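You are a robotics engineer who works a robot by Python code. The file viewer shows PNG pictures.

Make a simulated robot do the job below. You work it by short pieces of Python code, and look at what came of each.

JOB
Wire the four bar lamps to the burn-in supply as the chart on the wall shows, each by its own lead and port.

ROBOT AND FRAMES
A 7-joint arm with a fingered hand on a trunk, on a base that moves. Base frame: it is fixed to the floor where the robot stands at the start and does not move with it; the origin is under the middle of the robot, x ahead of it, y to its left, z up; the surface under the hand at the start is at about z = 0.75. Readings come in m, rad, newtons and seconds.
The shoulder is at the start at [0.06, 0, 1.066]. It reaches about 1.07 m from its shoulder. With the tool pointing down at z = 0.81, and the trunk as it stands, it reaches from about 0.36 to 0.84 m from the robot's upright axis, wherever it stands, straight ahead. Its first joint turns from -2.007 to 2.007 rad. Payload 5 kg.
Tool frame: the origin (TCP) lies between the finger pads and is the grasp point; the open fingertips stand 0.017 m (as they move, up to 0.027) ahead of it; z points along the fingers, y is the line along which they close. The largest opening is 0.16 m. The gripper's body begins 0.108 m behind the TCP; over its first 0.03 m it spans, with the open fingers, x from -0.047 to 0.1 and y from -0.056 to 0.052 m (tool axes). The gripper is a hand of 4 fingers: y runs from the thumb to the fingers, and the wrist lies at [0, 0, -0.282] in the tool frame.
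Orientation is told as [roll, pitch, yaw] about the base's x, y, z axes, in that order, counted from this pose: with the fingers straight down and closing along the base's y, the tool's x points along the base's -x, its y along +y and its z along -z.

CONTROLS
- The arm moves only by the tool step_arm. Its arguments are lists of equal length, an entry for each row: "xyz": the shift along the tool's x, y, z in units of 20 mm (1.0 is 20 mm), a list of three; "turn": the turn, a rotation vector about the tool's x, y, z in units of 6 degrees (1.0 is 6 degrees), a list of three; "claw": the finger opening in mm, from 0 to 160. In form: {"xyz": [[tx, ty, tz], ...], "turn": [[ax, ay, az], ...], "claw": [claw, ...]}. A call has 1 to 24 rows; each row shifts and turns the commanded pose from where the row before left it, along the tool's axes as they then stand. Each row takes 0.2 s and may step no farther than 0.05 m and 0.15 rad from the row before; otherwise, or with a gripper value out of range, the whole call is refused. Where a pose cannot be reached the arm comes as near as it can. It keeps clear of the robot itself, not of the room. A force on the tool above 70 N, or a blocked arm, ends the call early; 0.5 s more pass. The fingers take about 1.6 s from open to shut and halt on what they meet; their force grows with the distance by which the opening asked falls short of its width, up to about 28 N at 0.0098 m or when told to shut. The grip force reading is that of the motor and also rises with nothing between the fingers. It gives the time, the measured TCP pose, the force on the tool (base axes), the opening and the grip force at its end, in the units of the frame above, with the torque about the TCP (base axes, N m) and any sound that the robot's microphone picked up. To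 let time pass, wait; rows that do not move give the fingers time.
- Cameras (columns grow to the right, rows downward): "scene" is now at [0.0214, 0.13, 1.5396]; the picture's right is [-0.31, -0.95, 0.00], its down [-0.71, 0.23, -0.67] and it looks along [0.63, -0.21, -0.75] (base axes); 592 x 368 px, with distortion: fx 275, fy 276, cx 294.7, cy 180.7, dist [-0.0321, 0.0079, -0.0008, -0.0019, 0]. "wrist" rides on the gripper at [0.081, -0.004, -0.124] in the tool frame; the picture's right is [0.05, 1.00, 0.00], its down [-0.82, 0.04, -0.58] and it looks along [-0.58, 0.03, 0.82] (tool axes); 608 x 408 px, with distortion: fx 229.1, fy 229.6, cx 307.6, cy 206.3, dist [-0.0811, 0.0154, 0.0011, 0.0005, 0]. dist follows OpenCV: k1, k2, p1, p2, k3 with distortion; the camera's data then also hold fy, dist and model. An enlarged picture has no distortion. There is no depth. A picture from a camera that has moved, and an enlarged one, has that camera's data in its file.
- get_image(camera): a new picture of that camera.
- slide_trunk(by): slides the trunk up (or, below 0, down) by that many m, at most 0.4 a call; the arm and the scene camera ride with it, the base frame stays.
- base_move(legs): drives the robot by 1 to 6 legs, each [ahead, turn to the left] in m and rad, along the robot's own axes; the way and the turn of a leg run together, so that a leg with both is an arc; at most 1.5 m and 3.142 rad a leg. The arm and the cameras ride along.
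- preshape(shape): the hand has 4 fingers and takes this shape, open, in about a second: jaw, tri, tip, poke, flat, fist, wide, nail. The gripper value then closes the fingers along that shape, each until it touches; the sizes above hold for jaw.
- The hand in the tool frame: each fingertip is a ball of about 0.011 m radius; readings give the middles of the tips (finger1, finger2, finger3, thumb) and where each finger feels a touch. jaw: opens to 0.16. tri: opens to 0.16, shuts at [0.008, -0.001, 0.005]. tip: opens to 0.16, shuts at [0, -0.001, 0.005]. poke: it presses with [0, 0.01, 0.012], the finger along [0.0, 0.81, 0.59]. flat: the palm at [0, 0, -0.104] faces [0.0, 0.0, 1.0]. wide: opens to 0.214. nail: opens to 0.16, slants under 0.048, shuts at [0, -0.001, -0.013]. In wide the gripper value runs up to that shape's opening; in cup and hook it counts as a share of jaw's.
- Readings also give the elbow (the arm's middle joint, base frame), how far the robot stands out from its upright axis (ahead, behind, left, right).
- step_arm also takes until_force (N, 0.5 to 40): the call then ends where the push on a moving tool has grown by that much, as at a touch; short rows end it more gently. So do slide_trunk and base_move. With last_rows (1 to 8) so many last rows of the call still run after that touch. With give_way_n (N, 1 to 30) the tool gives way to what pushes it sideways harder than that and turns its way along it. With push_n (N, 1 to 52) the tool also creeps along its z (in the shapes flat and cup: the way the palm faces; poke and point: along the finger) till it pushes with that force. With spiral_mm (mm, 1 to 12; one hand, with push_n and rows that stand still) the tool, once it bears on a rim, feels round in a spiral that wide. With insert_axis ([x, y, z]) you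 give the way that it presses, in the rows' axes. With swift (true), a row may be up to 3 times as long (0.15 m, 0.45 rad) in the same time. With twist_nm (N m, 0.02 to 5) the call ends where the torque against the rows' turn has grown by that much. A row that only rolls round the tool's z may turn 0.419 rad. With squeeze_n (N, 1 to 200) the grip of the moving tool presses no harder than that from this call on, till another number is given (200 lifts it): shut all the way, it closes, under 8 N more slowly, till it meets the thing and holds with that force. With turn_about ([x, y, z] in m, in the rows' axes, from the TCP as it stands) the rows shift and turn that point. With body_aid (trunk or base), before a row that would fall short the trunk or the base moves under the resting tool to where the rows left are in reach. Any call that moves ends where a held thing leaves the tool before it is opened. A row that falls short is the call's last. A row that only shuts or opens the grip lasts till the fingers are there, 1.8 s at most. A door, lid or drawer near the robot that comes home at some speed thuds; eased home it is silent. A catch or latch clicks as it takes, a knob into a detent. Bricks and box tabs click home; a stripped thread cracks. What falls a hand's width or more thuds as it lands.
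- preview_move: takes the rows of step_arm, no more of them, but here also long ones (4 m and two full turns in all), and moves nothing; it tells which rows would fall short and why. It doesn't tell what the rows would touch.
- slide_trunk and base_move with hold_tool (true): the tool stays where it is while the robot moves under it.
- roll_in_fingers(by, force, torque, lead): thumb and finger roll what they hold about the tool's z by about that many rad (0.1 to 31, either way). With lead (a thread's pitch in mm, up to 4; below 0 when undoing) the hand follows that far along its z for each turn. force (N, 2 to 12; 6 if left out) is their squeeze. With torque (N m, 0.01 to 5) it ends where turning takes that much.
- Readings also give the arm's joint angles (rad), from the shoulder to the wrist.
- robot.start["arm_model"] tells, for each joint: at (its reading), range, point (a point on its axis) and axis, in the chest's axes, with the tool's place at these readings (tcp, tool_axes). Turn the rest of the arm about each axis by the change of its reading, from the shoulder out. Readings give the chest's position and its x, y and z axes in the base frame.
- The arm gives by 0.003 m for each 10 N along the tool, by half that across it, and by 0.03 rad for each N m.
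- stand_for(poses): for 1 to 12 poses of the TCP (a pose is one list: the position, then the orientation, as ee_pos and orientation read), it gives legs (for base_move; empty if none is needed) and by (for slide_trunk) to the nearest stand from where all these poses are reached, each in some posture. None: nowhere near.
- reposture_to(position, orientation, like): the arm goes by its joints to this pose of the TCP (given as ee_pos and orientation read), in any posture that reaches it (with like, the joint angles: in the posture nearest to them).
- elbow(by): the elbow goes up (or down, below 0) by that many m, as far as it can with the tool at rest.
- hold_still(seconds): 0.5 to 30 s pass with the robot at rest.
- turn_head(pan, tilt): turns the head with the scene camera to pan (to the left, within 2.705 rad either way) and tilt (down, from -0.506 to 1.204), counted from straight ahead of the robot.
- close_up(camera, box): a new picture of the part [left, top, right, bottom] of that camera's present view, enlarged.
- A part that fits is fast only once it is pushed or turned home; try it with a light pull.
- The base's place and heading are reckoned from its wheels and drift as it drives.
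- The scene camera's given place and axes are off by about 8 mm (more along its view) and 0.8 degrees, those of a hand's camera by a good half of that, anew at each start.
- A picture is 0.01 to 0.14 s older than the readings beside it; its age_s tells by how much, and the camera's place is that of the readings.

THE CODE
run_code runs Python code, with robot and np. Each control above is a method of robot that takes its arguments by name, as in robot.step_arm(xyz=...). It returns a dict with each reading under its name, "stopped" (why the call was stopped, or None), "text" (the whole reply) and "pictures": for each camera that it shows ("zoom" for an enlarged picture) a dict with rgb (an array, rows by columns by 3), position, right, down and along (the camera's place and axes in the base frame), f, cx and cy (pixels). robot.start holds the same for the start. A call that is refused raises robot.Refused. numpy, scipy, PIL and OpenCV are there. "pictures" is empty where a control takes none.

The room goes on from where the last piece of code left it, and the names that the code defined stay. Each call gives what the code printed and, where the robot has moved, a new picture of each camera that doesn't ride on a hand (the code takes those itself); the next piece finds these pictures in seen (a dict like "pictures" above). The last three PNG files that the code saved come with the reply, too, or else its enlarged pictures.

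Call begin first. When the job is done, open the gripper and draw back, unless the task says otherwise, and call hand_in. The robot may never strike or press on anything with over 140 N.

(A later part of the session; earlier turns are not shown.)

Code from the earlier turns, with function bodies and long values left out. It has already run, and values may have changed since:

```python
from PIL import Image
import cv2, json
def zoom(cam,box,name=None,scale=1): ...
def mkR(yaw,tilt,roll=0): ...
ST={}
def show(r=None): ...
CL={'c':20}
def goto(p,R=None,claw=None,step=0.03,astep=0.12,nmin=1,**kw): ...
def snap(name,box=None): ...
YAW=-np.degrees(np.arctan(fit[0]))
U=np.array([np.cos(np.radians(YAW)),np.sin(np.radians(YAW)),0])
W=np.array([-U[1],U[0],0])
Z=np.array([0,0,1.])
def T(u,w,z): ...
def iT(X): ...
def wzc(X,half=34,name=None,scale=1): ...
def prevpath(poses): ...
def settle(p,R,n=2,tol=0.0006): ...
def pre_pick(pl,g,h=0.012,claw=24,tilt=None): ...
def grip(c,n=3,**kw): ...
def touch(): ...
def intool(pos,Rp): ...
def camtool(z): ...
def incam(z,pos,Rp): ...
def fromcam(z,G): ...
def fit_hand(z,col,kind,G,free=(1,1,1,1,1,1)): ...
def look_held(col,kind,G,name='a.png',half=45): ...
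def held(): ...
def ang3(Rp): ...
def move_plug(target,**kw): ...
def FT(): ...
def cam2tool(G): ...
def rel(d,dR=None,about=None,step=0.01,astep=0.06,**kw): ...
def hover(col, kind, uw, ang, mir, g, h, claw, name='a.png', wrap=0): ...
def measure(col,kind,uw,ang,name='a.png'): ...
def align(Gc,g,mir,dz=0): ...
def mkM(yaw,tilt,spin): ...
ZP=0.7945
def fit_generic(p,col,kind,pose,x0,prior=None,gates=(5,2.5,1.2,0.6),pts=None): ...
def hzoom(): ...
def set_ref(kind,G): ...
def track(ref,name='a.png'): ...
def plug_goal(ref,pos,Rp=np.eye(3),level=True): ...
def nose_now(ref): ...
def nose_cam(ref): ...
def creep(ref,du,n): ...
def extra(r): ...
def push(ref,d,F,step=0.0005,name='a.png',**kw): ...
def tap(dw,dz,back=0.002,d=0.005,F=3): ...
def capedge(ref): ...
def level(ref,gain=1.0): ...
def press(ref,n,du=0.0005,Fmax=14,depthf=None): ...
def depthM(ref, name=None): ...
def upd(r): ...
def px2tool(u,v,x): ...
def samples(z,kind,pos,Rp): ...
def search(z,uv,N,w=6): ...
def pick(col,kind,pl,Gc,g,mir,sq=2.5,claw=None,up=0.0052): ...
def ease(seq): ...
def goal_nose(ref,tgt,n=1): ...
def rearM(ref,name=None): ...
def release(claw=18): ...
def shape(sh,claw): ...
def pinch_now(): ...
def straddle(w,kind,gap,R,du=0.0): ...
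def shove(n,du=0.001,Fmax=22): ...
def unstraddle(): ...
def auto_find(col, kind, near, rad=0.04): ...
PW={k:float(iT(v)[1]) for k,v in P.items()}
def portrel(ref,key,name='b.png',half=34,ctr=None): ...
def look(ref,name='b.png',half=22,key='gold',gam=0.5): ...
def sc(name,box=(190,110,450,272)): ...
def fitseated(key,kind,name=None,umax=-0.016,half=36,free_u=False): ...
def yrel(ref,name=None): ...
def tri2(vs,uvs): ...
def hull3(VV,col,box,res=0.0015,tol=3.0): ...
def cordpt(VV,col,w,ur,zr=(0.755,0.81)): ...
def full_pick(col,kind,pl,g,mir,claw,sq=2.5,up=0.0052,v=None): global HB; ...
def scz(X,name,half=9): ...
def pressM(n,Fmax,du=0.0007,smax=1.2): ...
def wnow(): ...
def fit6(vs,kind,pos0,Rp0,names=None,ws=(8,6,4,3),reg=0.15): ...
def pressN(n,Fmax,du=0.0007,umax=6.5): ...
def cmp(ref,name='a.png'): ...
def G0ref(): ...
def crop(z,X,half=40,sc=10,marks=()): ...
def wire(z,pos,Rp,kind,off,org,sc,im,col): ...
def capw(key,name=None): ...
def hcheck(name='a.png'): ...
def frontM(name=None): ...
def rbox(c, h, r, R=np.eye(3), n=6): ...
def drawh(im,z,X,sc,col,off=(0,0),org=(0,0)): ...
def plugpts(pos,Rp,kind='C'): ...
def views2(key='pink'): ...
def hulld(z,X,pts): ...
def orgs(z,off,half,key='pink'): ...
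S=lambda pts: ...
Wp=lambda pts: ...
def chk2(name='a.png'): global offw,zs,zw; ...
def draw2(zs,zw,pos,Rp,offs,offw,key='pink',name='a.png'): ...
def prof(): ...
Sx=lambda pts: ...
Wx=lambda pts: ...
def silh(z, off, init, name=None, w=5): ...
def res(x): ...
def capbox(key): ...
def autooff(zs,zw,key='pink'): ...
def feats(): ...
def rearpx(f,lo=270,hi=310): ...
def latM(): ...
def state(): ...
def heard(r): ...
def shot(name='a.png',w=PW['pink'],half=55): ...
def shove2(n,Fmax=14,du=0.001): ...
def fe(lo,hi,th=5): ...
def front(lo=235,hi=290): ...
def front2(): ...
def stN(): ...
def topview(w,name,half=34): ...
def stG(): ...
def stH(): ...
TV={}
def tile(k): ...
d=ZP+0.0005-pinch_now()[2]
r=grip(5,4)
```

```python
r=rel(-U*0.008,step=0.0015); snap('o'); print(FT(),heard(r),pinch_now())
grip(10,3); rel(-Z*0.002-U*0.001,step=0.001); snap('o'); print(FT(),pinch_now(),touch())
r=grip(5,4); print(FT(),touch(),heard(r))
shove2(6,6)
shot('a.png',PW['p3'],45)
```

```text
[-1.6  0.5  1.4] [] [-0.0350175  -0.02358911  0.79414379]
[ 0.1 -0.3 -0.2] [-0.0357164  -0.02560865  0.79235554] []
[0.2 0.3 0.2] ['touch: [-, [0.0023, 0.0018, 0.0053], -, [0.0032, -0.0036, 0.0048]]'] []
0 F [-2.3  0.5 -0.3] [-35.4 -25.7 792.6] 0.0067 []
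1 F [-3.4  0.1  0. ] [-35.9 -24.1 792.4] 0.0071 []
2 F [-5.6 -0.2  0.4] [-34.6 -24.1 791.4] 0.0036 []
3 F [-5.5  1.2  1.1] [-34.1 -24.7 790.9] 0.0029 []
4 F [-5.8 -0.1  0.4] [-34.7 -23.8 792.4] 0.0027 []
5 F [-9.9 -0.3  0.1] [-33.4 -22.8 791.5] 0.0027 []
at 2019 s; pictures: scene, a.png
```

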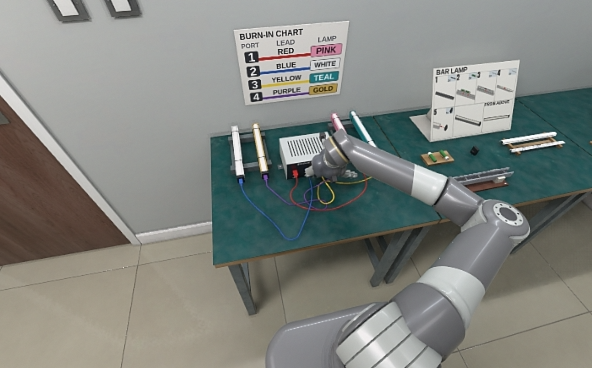

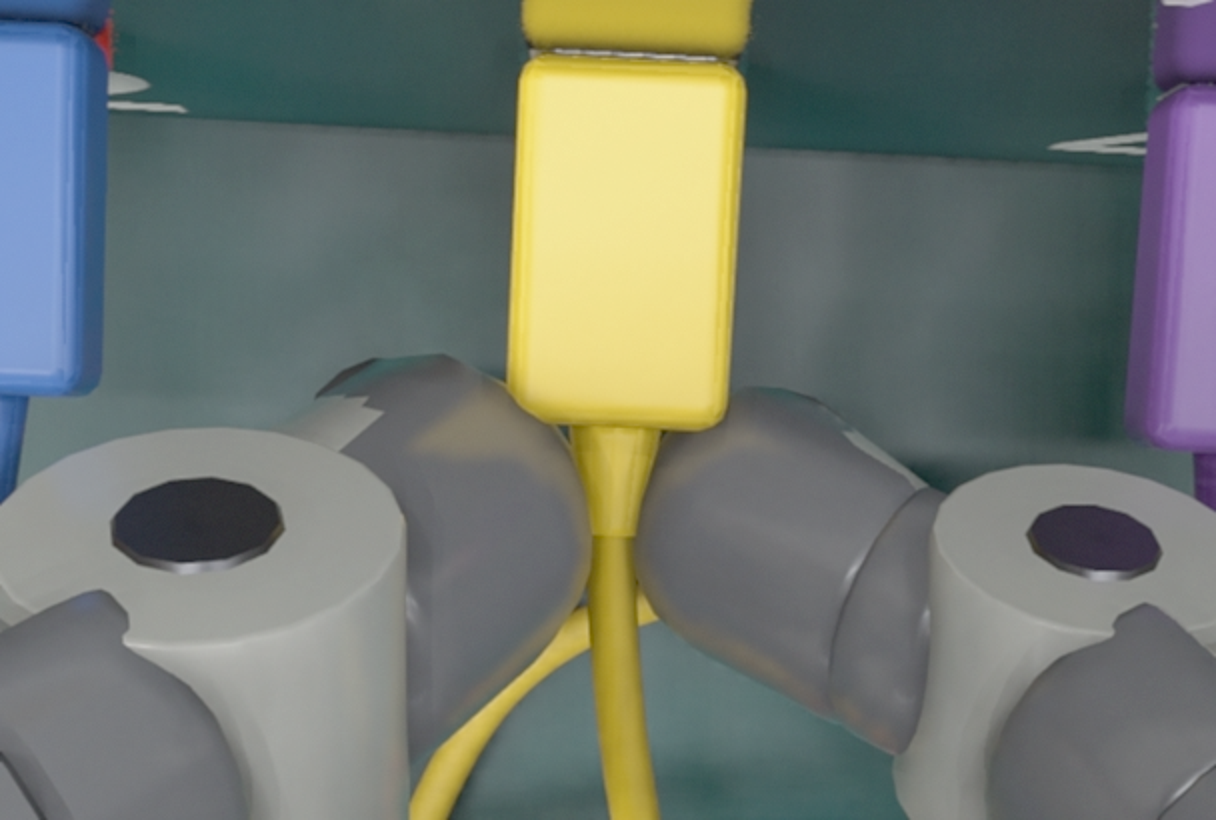

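```python
for i in range(3):
    r=rel(Z*0.001+U*0.0005); h=heard(r); snap('o'); print(FT(),(pinch_now()*1000).round(1),h)
shove2(4,14)
shot('a.png',PW['p3'],45)
```

```text
[-11.4  -0.7  -0.1] [-33.2 -22.6 791.4] []
[-12.9   0.1   0.3] [-33.2 -23.6 792.8] []
[-13.7   0.2  -0.9] [-33.6 -24.1 794.1] []
0 F [-13.2   0.   -1.1] [-33.6 -24.1 794.1] 0.0028 []
1 F [-15.8  -0.6  -0.3] [-33.3 -23.9 793.9] 0.0031 []
at 2023 s; pictures: scene, a.png
```

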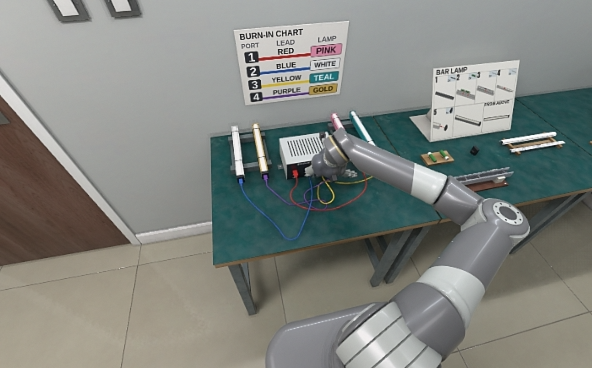

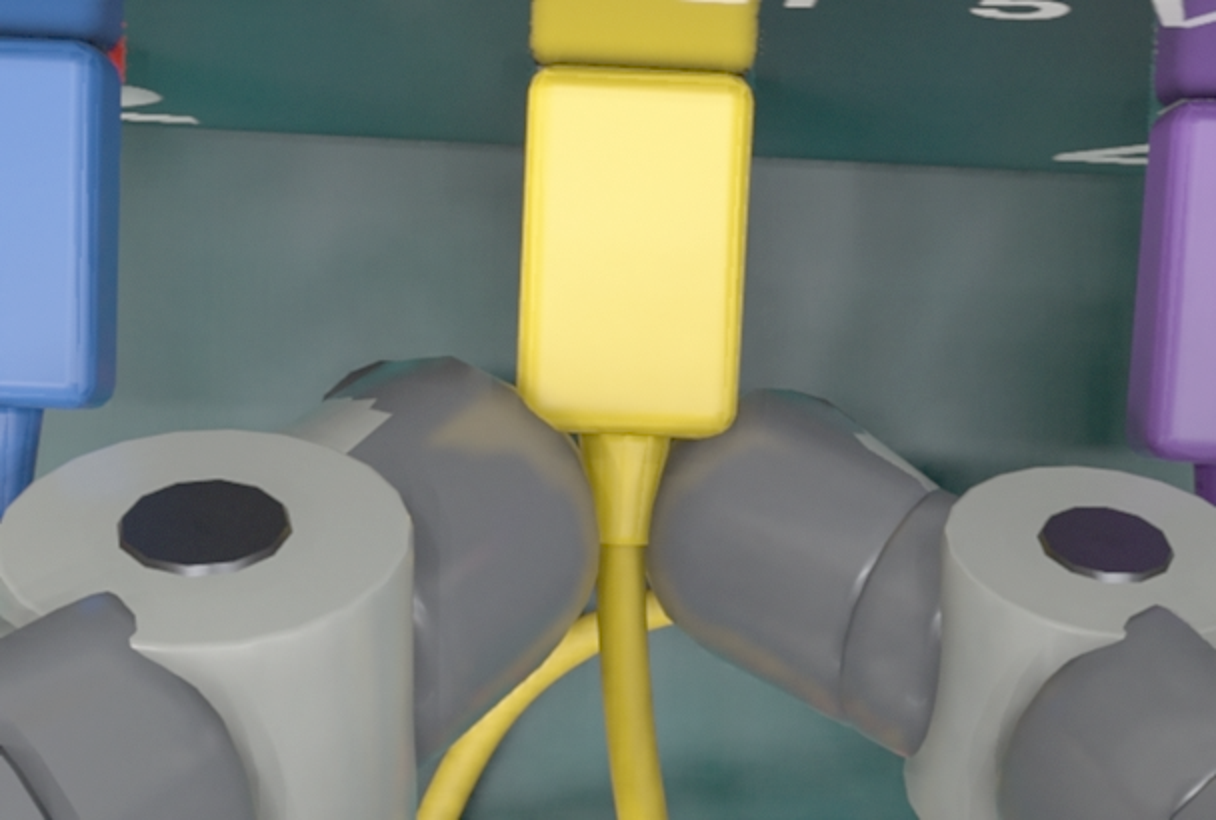

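```python
r=rel(-U*0.008,step=0.0015); snap('o'); print(FT(),heard(r),pinch_now())
r=grip(16,4); print(FT(),heard(r))
r=rel(-U*0.003,step=0.002); r=rel(Z*0.035,step=0.005,until_force=3); print(FT(),heard(r),touch())
rel(Z*0.04,step=0.012)
goto(T(-0.083,PW['p3'],0.89),mkR(YAW-180,0),step=0.012,astep=0.08); snap('o')
keys=['teal','pink','p4','p3','p2','p1','gold','white']
for k in keys:
    r=goto(T(-0.083,PW[k],0.885),mkR(YAW-180,0),step=0.015); h=heard(r)
    upd(robot.hold_still(seconds=0.5))
    TV[k]=wzc(T(-0.012,PW[k],ZP),22); print(k,iT(ST['p']).round(3),FT(),h)
for n,ks in (('a.png',['white','gold','pink','teal']),('b.png',['p1','p2','p3','p4'])):
    t=[cv2.resize(tile(k),(608,408)) for k in ks]; Image.fromarray(np.vstack([np.hstack(t[:2]),np.hstack(t[2:])])).save(n)
```

```text
[-0.4  0.4 -0. ] [] [-0.03505546 -0.02466779  0.79370258]
[ 0.   0.3 -0. ] []
[ 0.1 -1.4  0.6] [] []
teal [-0.085 -0.27   0.884] [ 0.2 -0.  -0. ] []
pink [-0.082 -0.179  0.887] [-0.5  0.2  0.2] []
p4 [-0.082 -0.071  0.885] [-0.   0.2 -0. ] []
p3 [-0.082 -0.022  0.885] [-0.1  0.3  0.1] []
p2 [-0.085  0.022  0.885] [ 0.2 -0.1  0.2] []
p1 [-0.084  0.067  0.884] [-0.2 -0.1  0.2] []
gold [-0.081  0.182  0.884] [ 0.1  0.1 -0.1] []
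white [-0.082  0.268  0.887] [-0.1  0.1  0.1] []
at 2052 s; pictures: scene, a.png, b.png
```

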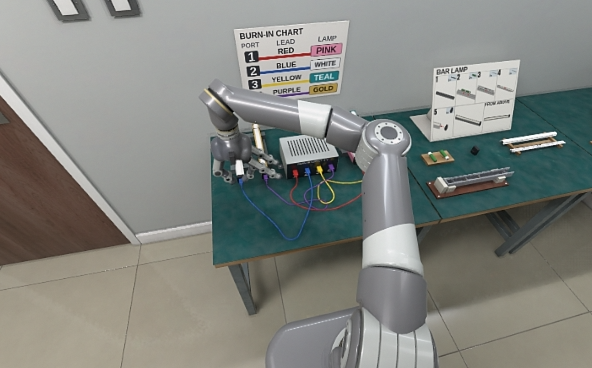

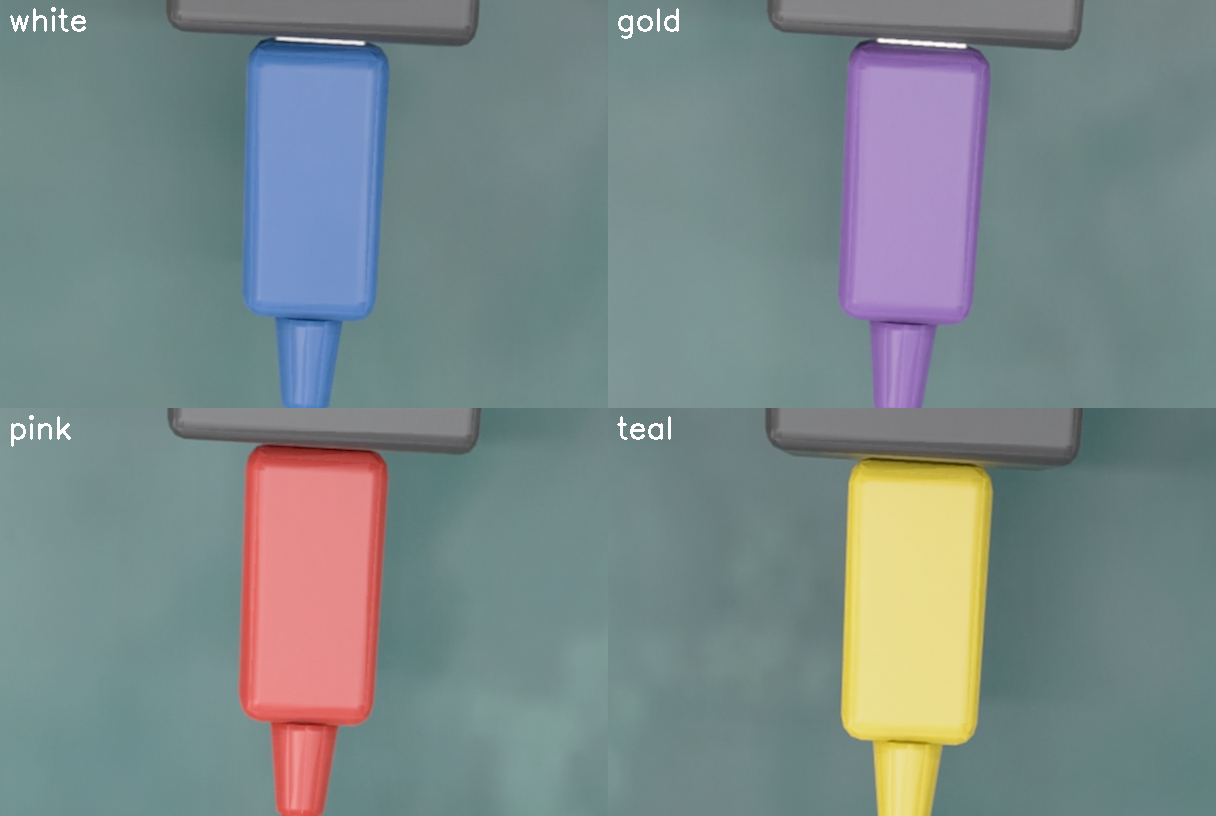

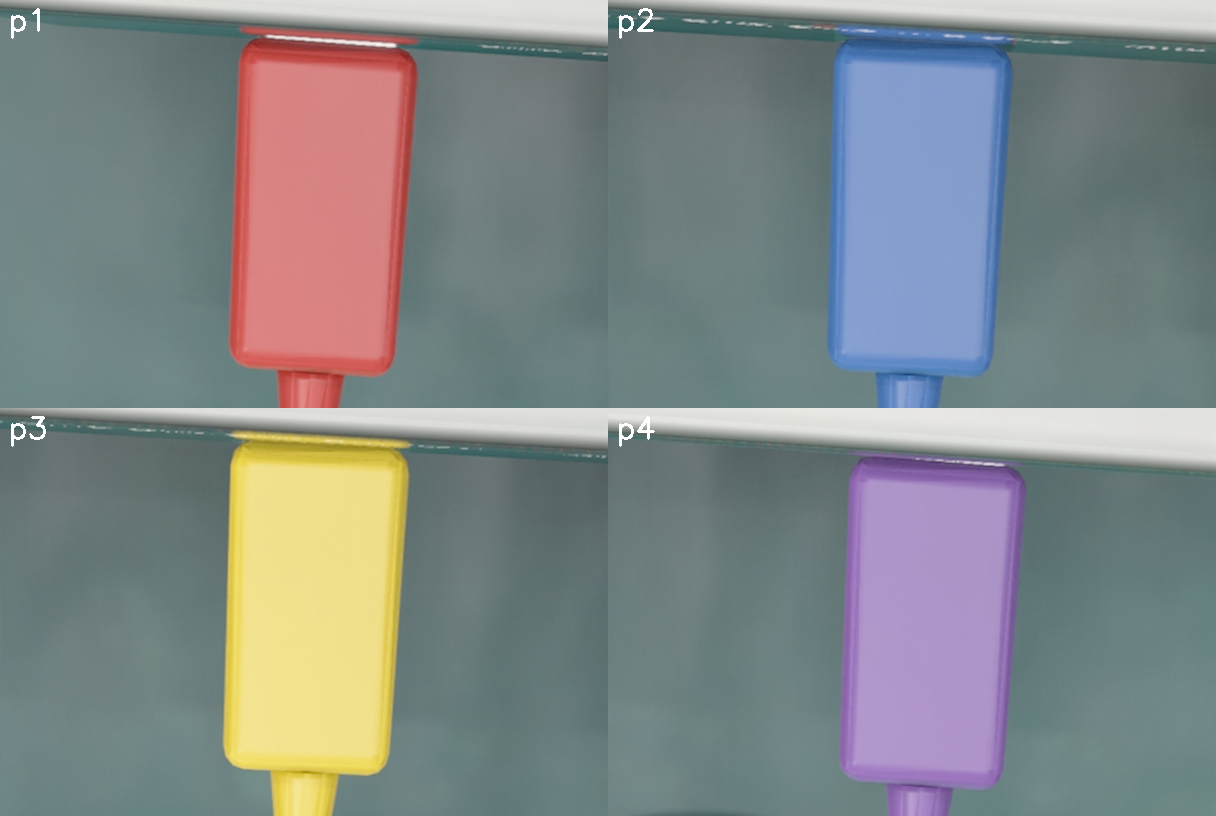

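```python
way=[(T(-0.10,0.25,0.98),mkR(YAW-180,0)),(T(-0.22,-0.25,1.0),mkR(YAW-180,0))]
print(prevpath(way))
for p,R in way: goto(p,R,step=0.025)
upd(robot.preshape(shape='jaw')); CL['c']=160; upd(robot.hold_still(seconds=3)); show(); print(heard(ST['r']))
scz(T(-0.04,0.0,ZP),'a.png',58)
s=robot.get_image(camera='scene')['pictures']['scene']
z=zoom('scene',[215,10,375,110]); Image.fromarray(z['rgb']).resize((1184,736),Image.BICUBIC).save('b.png')
scz(T(0,0.0,ZP),'c.png',22)
```

```text
[1, 4]every row is in reach
fingertips at the last pose, as now bent (base frame): [[0.558, -0.502, 1.014], [0.54, -0.394, 0.993], [0.499, -0.494, 1.012], [0.544, -0.354, 0.995]]
t 2061.4 p [0.5425, -0.3802, 0.9987] o [ -0.1   0.2 174.2] F [0.2, 0.7, -0.5] T [-0.03, 0.0, 0.04] w 0.1593 gf 0.1 stop None
[]
at 2061 s; pictures: scene, a.png, b.png, c.png
```

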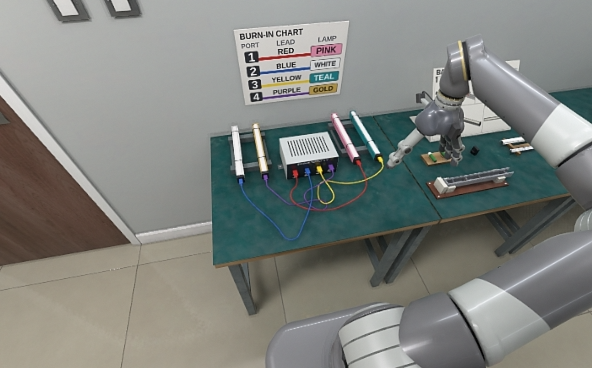

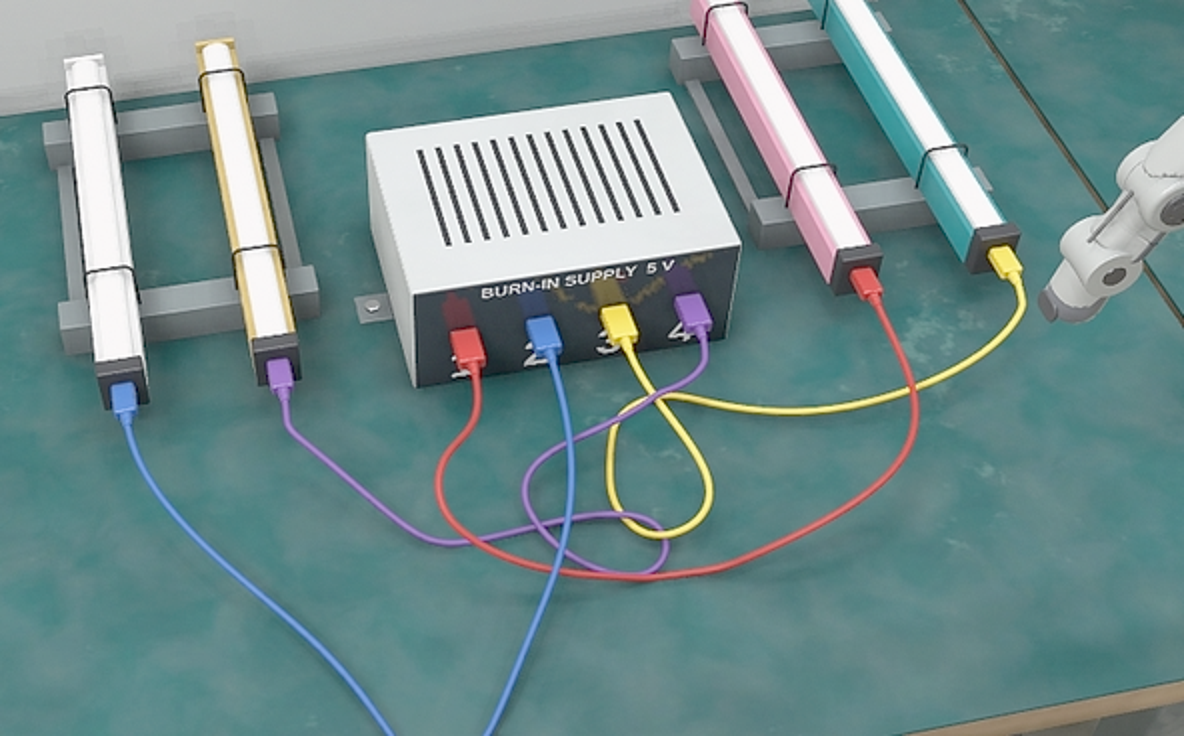

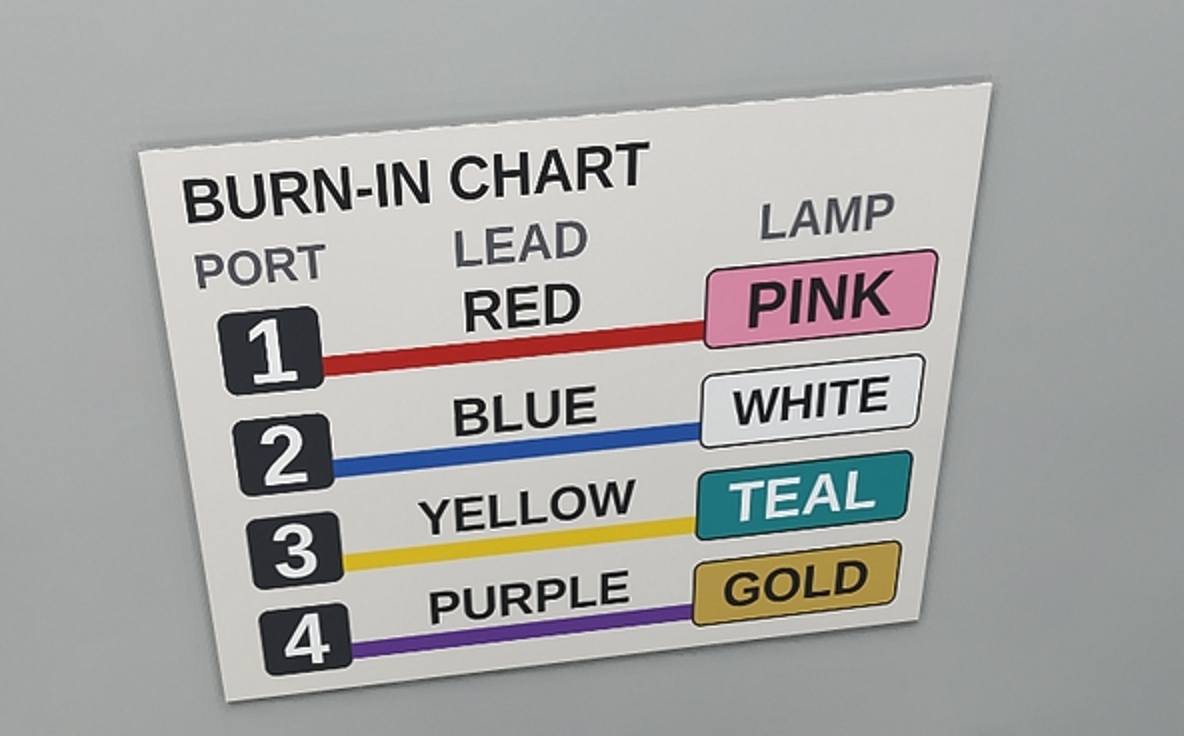

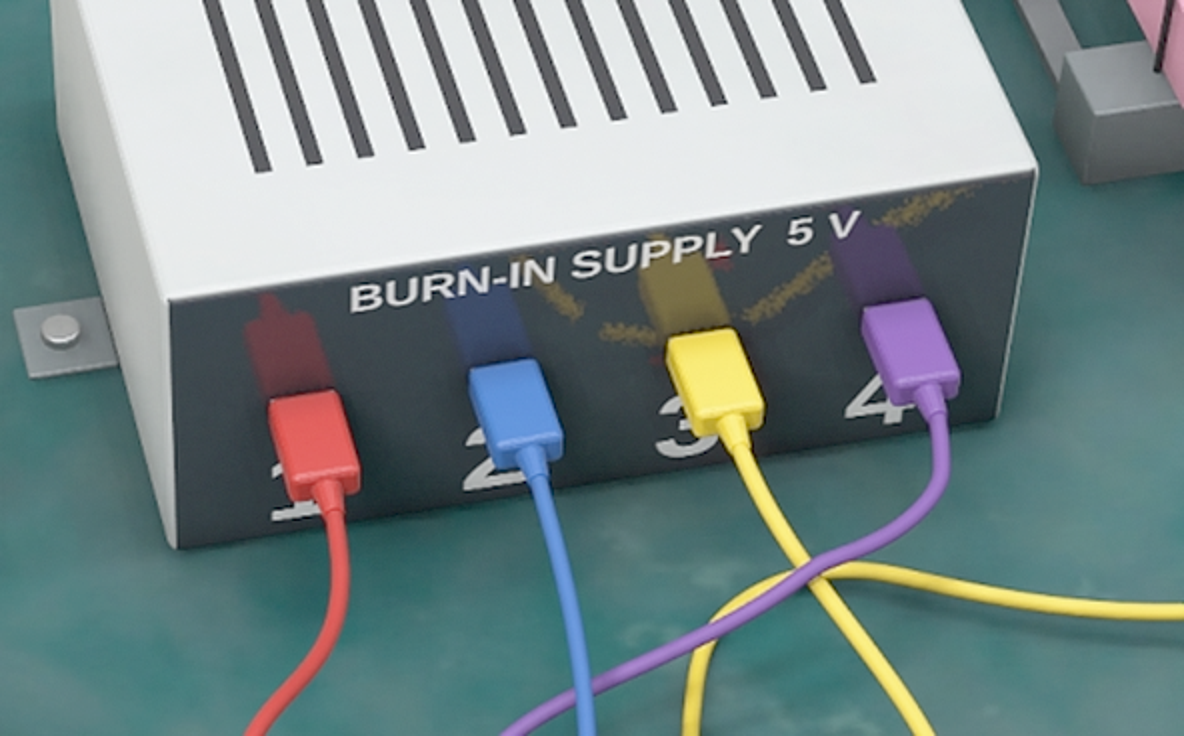

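Request:
hand_in()

```text
Handed in.
```

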